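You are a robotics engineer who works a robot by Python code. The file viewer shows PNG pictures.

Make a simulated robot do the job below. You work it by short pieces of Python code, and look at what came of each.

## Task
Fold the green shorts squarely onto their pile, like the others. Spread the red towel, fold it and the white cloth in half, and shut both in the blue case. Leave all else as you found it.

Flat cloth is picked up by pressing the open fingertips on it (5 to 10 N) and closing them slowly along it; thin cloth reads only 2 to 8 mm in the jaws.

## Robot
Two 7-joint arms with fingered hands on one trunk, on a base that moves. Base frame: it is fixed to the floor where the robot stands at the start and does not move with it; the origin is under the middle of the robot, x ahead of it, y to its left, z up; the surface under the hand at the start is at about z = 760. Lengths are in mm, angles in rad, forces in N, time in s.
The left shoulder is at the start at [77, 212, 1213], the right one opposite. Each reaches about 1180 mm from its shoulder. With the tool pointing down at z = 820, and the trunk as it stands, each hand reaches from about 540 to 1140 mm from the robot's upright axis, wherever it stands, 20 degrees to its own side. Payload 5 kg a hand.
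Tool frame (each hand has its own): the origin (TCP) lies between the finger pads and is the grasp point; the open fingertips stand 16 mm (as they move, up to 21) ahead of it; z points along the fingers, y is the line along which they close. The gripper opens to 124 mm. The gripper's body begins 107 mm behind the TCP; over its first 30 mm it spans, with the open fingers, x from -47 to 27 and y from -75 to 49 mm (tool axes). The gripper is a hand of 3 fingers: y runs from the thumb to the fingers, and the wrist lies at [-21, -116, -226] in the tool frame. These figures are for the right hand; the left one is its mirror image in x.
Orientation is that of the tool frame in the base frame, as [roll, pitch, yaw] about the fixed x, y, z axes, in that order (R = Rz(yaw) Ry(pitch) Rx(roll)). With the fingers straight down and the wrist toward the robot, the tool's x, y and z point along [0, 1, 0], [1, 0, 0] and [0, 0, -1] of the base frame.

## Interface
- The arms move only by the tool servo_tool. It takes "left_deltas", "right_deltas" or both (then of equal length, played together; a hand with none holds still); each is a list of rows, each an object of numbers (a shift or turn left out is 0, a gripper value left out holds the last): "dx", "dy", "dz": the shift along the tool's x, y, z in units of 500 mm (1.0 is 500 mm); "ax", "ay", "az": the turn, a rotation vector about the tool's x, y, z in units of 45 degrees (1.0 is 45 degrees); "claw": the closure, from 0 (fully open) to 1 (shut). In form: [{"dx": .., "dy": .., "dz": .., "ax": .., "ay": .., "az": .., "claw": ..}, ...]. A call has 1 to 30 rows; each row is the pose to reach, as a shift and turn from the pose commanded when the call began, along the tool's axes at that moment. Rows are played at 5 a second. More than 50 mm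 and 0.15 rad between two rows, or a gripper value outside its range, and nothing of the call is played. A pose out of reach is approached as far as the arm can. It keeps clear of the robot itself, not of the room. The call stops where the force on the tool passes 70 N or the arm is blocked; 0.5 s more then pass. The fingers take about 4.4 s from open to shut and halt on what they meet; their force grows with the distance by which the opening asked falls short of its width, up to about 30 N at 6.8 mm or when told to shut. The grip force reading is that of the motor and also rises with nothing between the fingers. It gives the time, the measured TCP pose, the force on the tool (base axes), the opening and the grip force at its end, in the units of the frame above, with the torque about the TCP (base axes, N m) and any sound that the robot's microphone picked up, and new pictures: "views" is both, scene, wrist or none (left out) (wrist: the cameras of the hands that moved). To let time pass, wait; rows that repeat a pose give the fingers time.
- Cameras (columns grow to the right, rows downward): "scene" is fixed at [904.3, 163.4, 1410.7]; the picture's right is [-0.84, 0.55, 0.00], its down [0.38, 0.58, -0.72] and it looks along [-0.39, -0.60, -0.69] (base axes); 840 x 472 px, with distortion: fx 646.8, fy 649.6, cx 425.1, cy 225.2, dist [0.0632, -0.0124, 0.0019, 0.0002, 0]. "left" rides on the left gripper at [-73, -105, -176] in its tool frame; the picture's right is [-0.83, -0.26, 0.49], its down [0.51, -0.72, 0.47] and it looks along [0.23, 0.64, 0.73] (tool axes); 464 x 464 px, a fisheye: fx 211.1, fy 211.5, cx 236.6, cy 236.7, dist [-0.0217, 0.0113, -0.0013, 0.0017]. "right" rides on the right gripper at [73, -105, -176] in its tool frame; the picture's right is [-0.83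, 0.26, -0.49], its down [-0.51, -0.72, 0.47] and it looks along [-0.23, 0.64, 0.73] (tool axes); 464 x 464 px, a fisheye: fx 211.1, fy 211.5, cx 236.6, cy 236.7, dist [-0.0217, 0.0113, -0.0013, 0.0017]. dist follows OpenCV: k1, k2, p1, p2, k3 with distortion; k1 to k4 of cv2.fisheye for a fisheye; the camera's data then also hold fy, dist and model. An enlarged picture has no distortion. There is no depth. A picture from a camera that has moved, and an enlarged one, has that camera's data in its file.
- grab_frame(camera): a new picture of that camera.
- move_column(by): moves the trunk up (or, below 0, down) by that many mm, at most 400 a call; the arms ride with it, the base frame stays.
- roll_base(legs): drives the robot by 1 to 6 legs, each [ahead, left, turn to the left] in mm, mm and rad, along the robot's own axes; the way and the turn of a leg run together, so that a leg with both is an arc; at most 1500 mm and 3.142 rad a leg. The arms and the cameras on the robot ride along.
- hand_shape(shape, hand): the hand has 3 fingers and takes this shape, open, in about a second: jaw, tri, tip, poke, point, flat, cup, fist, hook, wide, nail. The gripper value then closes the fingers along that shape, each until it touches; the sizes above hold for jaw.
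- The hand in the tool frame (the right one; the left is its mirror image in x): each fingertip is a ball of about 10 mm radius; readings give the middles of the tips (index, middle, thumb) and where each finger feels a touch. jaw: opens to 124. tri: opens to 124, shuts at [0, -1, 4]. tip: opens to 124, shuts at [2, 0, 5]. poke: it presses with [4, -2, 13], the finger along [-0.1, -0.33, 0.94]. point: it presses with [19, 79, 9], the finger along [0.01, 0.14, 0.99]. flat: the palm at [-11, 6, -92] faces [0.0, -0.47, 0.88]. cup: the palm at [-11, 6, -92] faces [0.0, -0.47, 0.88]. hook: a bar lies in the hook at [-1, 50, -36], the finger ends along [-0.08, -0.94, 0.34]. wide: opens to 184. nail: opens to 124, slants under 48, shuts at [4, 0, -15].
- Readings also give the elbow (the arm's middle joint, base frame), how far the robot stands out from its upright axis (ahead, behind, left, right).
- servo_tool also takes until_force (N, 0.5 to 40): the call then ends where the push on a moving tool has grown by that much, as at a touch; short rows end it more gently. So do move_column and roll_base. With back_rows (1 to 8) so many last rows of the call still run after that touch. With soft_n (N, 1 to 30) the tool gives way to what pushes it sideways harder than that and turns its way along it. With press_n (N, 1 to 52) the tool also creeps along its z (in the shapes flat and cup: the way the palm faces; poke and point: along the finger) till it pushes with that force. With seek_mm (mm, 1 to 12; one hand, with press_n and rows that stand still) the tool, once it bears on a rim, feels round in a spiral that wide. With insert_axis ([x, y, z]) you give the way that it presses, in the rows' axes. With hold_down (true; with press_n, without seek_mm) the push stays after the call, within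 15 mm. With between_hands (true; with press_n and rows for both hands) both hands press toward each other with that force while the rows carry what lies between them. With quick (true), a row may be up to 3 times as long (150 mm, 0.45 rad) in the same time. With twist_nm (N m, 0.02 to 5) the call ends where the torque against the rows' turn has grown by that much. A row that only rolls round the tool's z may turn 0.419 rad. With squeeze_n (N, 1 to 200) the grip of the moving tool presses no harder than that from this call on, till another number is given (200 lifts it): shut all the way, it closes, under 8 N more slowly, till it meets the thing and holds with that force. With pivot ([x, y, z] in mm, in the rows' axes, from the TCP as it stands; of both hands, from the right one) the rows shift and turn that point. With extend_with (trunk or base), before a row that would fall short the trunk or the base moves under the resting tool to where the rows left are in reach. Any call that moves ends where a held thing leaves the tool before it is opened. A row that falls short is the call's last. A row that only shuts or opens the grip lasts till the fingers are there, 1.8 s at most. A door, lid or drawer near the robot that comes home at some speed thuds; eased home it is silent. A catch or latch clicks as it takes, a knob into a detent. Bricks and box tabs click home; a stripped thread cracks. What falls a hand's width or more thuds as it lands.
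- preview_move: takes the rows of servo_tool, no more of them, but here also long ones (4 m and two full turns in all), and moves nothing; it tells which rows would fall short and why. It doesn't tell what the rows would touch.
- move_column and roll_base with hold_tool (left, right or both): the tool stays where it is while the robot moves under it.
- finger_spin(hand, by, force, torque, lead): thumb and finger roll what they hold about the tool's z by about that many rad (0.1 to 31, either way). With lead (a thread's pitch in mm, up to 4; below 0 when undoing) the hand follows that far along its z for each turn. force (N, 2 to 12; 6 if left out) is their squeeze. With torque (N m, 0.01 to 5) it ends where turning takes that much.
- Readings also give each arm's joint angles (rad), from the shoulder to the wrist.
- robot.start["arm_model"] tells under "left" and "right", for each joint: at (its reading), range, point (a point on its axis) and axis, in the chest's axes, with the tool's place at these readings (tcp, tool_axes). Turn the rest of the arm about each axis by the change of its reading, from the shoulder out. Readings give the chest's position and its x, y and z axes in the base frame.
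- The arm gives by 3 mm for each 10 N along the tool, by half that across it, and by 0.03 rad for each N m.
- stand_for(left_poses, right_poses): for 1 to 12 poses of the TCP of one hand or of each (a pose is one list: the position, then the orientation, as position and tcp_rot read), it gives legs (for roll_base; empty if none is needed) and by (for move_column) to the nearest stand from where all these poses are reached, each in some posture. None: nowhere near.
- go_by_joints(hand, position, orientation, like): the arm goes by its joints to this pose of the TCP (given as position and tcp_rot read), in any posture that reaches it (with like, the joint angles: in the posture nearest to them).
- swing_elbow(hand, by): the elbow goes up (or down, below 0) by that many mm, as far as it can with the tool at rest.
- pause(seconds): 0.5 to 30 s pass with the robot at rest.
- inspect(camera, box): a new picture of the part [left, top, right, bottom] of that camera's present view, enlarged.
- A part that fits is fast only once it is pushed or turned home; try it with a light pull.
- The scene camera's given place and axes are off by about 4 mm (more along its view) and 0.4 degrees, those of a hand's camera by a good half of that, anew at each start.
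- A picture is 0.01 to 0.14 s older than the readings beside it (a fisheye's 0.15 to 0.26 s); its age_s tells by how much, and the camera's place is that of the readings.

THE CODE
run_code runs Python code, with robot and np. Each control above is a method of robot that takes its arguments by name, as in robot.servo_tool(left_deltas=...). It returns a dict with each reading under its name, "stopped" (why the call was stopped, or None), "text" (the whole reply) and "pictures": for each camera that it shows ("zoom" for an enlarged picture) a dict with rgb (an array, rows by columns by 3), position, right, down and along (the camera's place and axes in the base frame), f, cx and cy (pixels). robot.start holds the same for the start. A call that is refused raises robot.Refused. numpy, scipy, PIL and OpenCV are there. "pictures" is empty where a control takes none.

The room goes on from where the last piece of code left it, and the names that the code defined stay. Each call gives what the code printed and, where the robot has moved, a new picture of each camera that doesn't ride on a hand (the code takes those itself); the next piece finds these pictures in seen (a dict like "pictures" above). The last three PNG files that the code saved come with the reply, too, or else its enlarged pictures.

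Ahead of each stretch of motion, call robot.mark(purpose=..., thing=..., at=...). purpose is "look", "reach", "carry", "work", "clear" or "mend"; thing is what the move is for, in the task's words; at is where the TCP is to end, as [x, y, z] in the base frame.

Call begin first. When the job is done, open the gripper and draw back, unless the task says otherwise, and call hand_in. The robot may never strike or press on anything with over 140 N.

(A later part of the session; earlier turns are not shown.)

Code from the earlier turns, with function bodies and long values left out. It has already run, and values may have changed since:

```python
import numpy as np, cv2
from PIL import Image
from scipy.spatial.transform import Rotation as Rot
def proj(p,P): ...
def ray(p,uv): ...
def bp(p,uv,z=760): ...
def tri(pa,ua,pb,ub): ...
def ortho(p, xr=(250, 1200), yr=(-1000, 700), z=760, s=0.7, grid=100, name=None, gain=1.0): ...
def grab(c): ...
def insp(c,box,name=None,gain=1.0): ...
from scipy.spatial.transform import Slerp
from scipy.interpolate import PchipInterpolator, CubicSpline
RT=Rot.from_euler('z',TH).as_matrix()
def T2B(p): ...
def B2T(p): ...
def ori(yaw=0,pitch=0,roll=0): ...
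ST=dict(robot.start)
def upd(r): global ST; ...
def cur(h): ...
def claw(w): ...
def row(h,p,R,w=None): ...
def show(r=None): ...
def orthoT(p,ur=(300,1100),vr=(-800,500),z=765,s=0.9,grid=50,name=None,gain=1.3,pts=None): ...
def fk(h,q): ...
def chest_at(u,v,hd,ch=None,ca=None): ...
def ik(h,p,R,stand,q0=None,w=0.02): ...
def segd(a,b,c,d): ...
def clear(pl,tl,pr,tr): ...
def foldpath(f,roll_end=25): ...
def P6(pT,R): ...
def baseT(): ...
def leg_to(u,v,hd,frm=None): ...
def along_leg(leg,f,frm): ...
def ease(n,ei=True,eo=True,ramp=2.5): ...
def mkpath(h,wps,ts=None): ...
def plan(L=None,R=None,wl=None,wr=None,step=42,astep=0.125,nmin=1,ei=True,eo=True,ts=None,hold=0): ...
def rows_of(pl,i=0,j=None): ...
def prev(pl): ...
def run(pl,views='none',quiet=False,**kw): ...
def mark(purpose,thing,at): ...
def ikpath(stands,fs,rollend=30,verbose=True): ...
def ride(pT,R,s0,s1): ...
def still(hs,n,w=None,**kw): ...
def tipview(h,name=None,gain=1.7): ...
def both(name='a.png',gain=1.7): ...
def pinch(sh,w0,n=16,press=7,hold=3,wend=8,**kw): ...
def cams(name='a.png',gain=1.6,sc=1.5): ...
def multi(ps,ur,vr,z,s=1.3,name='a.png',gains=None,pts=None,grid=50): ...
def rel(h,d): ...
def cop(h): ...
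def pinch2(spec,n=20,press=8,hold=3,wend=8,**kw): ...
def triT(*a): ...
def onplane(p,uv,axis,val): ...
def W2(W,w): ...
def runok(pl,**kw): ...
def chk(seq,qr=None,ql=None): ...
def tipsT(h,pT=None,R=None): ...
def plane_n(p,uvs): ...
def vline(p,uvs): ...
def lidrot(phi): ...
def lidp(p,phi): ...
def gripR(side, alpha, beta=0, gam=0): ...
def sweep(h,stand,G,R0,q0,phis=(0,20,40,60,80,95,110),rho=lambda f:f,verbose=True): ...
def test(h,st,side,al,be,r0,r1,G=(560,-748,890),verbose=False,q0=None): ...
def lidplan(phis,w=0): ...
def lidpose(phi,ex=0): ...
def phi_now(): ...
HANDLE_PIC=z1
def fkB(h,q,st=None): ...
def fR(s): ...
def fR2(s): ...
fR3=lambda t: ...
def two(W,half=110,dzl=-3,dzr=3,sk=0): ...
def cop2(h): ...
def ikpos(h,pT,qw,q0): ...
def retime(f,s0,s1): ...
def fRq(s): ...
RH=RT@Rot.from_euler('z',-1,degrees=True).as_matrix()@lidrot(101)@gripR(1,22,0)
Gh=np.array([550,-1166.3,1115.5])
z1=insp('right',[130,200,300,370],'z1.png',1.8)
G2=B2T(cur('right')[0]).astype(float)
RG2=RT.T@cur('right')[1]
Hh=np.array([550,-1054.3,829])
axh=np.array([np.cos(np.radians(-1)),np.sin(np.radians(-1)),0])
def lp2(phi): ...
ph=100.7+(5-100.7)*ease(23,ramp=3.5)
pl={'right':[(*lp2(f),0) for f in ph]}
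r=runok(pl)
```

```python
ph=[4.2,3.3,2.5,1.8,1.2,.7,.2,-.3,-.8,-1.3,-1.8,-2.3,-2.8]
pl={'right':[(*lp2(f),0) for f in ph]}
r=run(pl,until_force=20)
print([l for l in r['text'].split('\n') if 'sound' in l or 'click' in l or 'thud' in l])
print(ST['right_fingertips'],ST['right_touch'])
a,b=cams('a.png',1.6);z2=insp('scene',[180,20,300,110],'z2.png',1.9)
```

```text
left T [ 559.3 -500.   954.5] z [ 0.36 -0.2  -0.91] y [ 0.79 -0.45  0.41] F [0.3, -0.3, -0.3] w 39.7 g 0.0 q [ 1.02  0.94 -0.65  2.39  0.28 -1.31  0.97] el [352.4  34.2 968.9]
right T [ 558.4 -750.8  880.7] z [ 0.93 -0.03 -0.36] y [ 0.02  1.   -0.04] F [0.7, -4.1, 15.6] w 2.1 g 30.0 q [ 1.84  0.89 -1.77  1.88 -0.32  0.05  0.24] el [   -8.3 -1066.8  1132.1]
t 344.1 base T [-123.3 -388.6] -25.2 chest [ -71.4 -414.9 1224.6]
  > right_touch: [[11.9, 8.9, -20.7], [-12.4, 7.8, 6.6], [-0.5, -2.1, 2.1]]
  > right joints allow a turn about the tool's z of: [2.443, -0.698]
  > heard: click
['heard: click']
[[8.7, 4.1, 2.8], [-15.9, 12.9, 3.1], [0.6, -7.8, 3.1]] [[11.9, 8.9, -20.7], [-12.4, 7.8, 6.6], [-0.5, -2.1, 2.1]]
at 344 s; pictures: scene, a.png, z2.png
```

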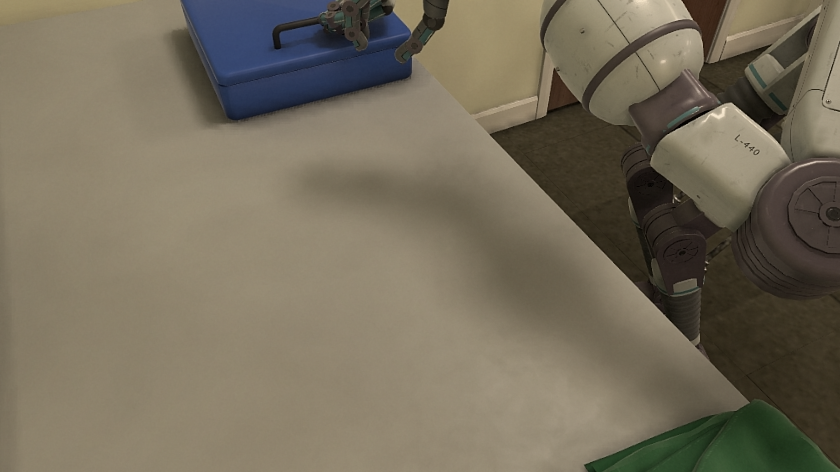

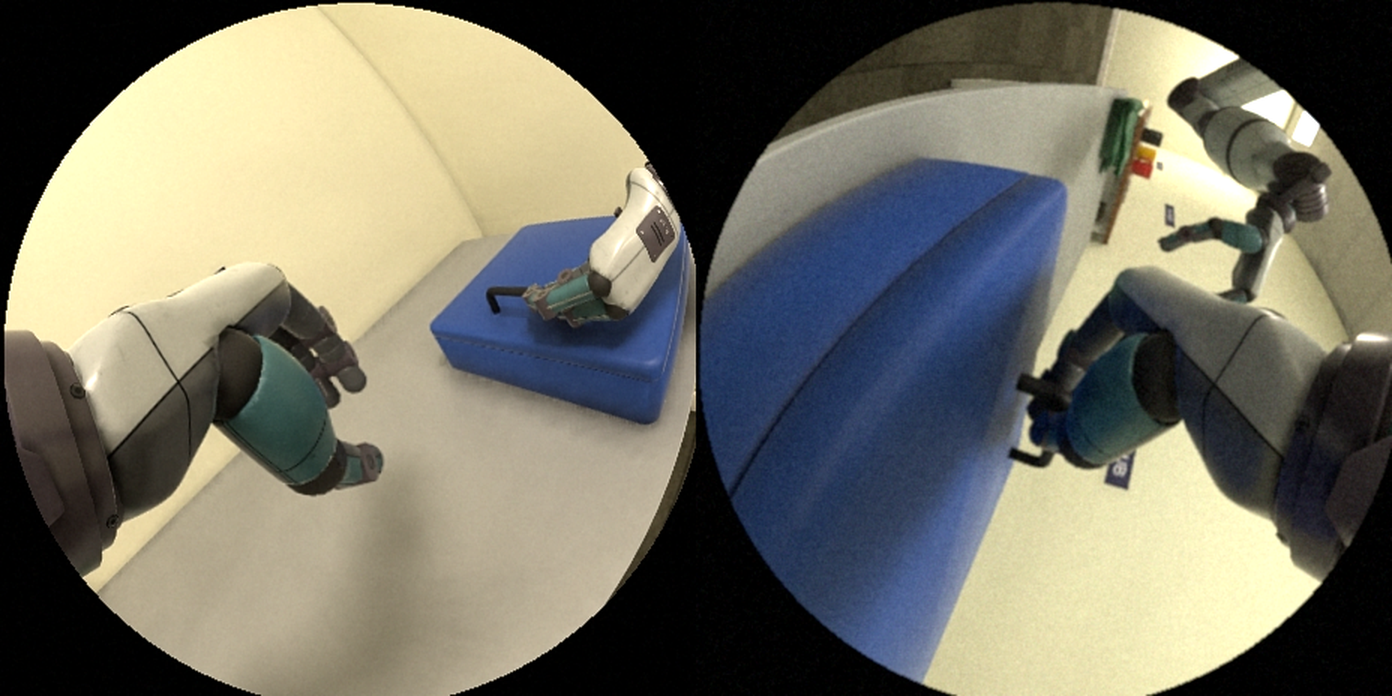

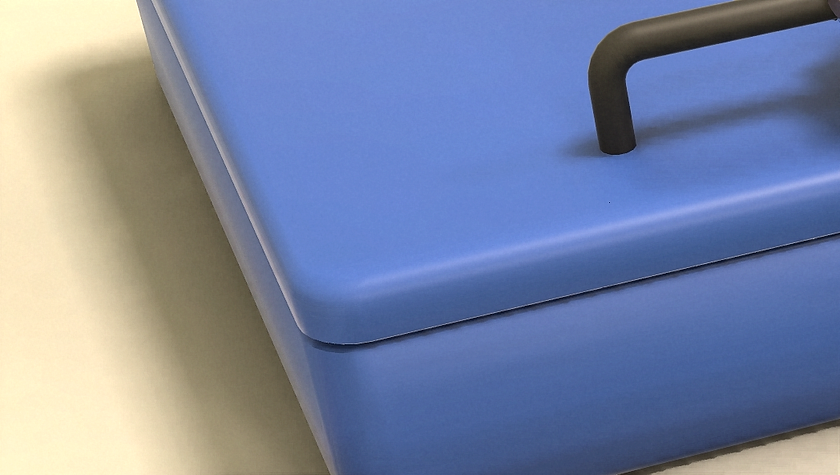

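```python
pc,Rc=lp2(-2.8)   # commanded pose
def rowc(p,R,w):
    d=Rc.T@(p-pc)/500;a=Rot.from_matrix(Rc.T@R).as_rotvec()/(np.pi/4)
    return {k:float(v) for k,v in dict(dx=d[0],dy=d[1],dz=d[2],ax=a[0],ay=a[1],az=a[2],claw=claw(w)).items()}
p0,R0=lp2(-0.2);pT=B2T(p0)
seq=[(*lp2(-1.4),0),(*lp2(-0.4),14),(p0,R0,30),(p0,R0,44)]
sp=PchipInterpolator([0,.25,.6,1],[pT,pT+[-24,0,32],pT+[-62,2,88],np.array([465,-745,1030.])],axis=0)
Re=Slerp([0,1],Rot.from_matrix([R0,ori(0,45)]))
for s_ in ease(8): seq.append((T2B(sp(s_)),Re(0.25*s_**2).as_matrix(),60))
rows=[rowc(*x) for x in seq]
t=robot.preview_move(right_deltas=rows)['text'];print(t[:200])
if 'every row is in reach' in t:
    mark('clear','blue case',[465,-745,1030])
    r=upd(robot.servo_tool(right_deltas=rows));show(r)
s=grab('scene');a,b=cams('a.png',1.6)
Image.fromarray(s['rgb']).resize((1680,944),Image.LANCZOS).save('s.png')
s0=robot.start['pictures']['scene']
multi([s0,s],(380,830),(-1100,-620),855,s=1.6,name='o.png',gains=[1.4,1.4])
```

```text
every row is in reach
right fingertips at the last pose, as now bent (base frame): [[379.0, -785.0, 1023.0], [391.0, -788.0, 1047.0], [378.0, -799.0, 1026.0]]
left T [ 560.3 -500.2  954. ] z [ 0.36 -0.2  -0.91] y [ 0.79 -0.45  0.41] F [0.1, -0.2, -0.4] w 39.7 g 0.0 q [ 1.02  0.94 -0.65  2.39  0.28 -1.31  0.97] el [352.4  34.2 968.9]
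right T [ 464.5 -744.3 1030.8] z [ 0.88 -0.07 -0.46] y [0.24 0.92 0.31] F [0.2, 1.4, -1.3] w 58.8 g 0.0 q [ 2.03  1.13 -1.76  2.25 -0.06 -0.16  0.49] el [ -111.  -1092.5  1196. ]
t 347.6 base T [-123.3 -388.6] -25.2 chest [ -69.9 -415.5 1224.2]
  > right joints allow a turn about the tool's z of: [3.665, -0.698]
at 348 s; pictures: scene, a.png, s.png, o.png
```

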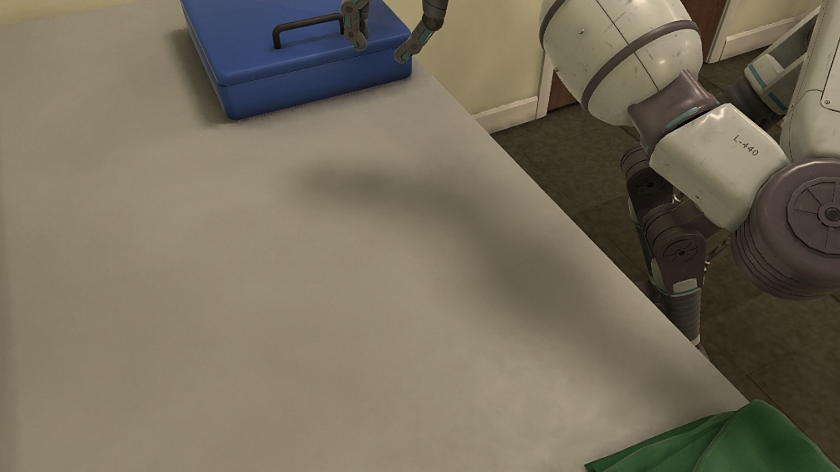

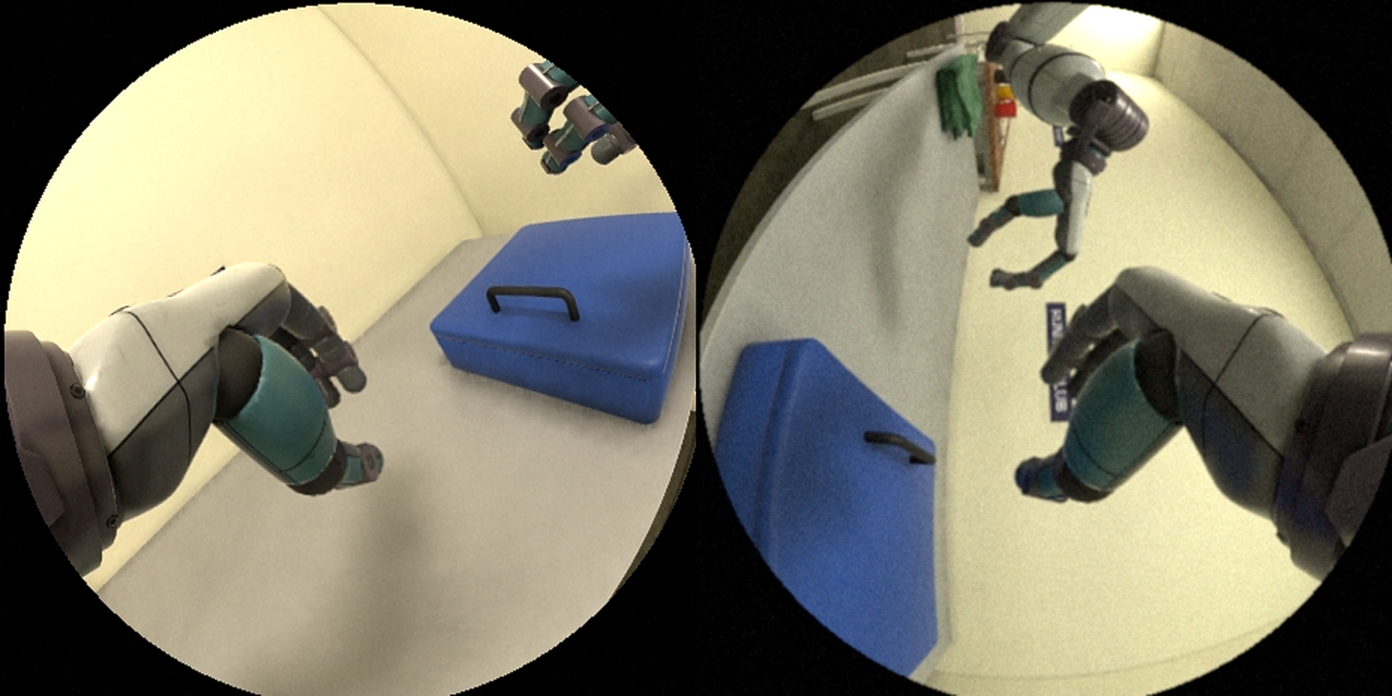

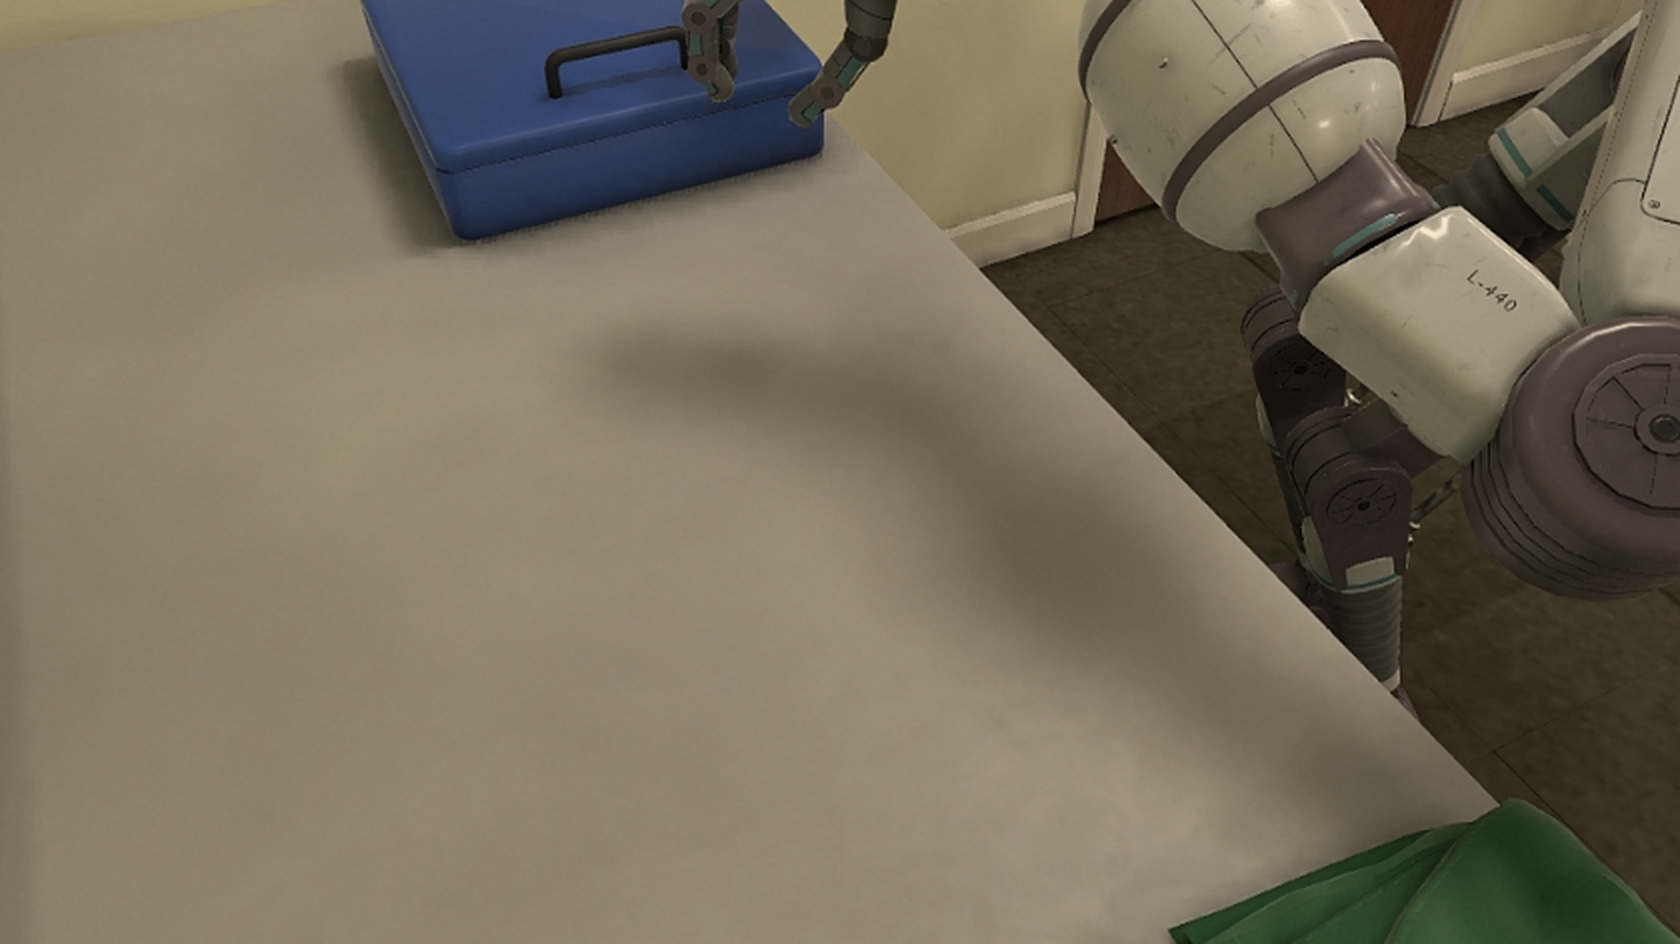

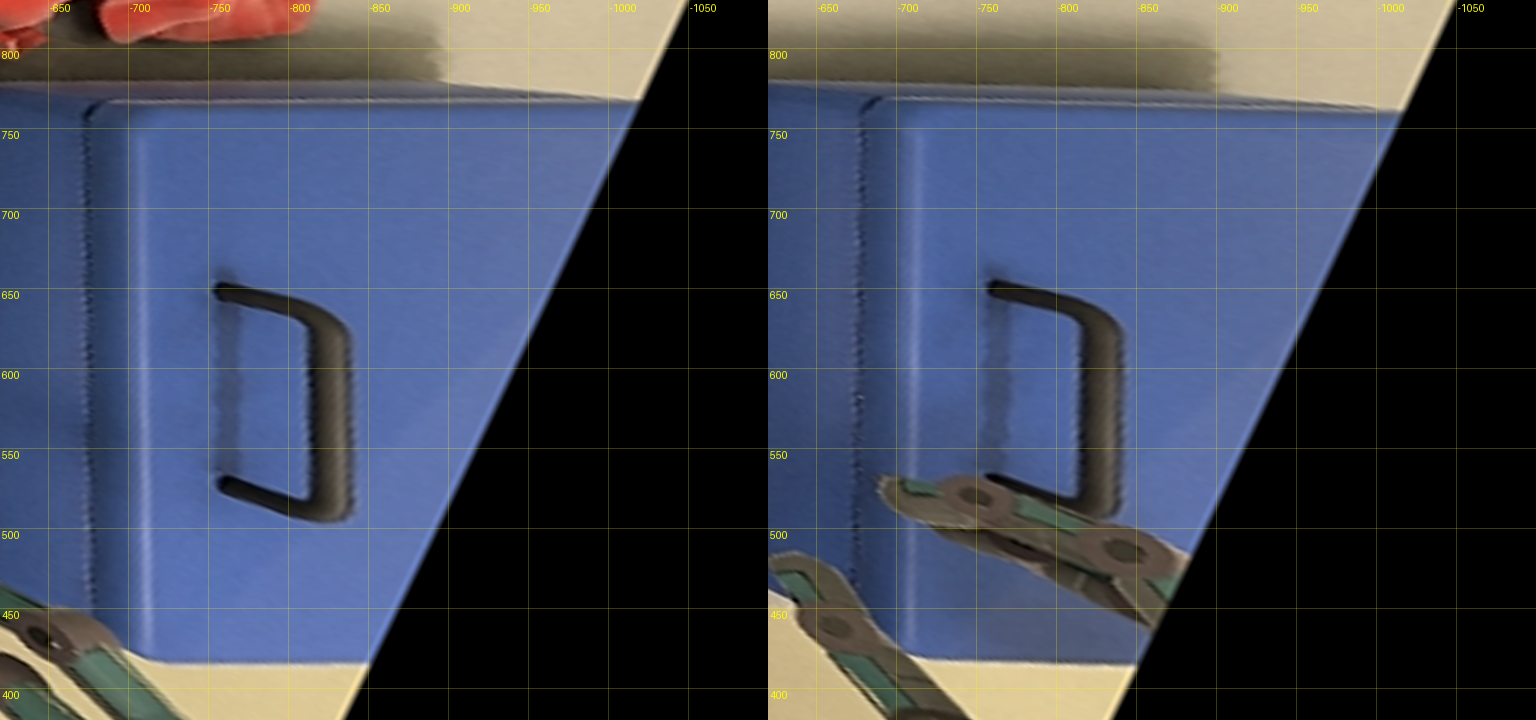

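```python
z1=insp('right',[140,20,230,130],None);z2=insp('scene',[570,370,840,472],None)
Image.fromarray(np.hstack([np.array(Image.fromarray(np.clip(z1['rgb']*1.9,0,255).astype(np.uint8)).rotate(90).resize((640,640),Image.LANCZOS)),np.array(Image.fromarray(np.clip(z2['rgb']*1.6,0,255).astype(np.uint8)).resize((1132,640),Image.LANCZOS))])).save('z1.png')
```

```text
at 348 s; pictures: z1.png
```

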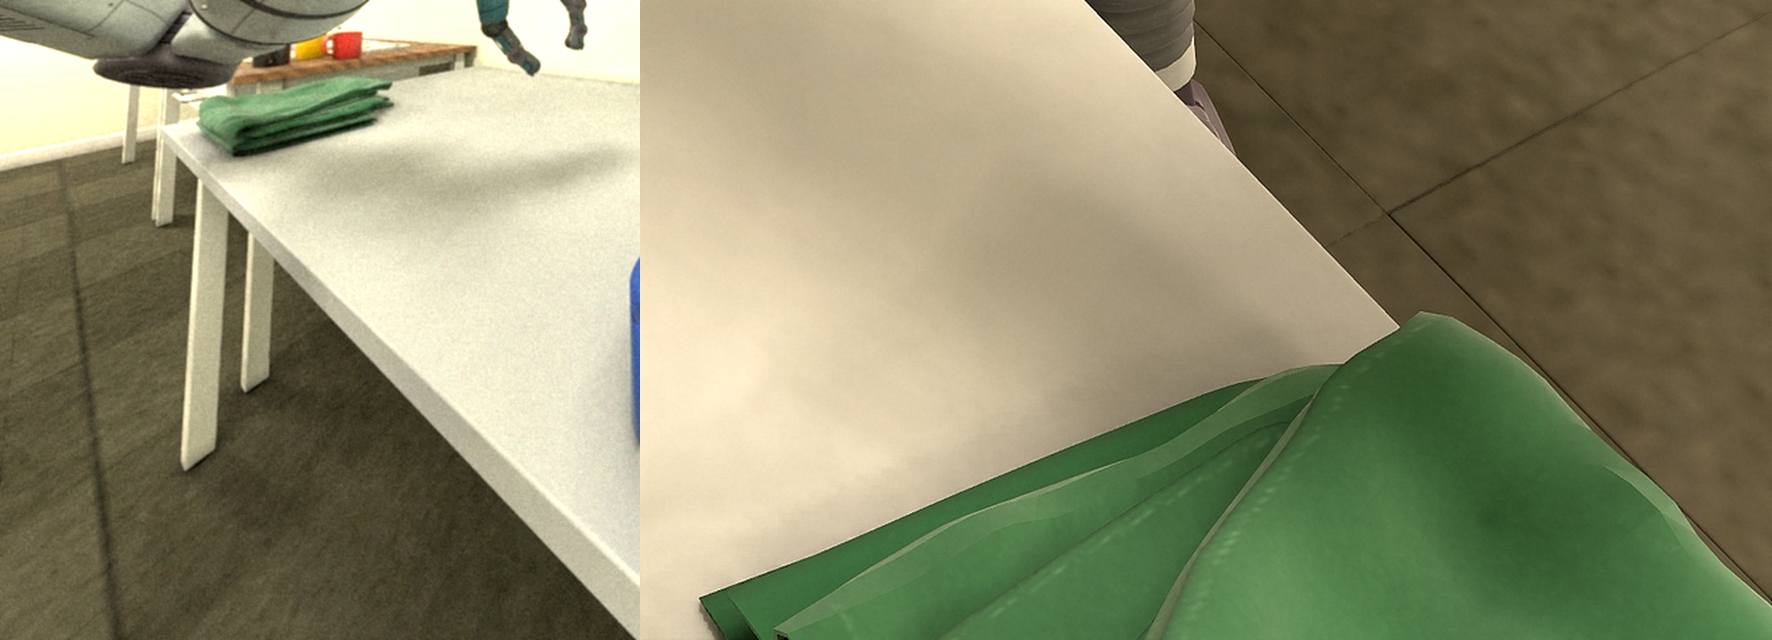

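Request:
hand_in()

```text
Handed in.
```

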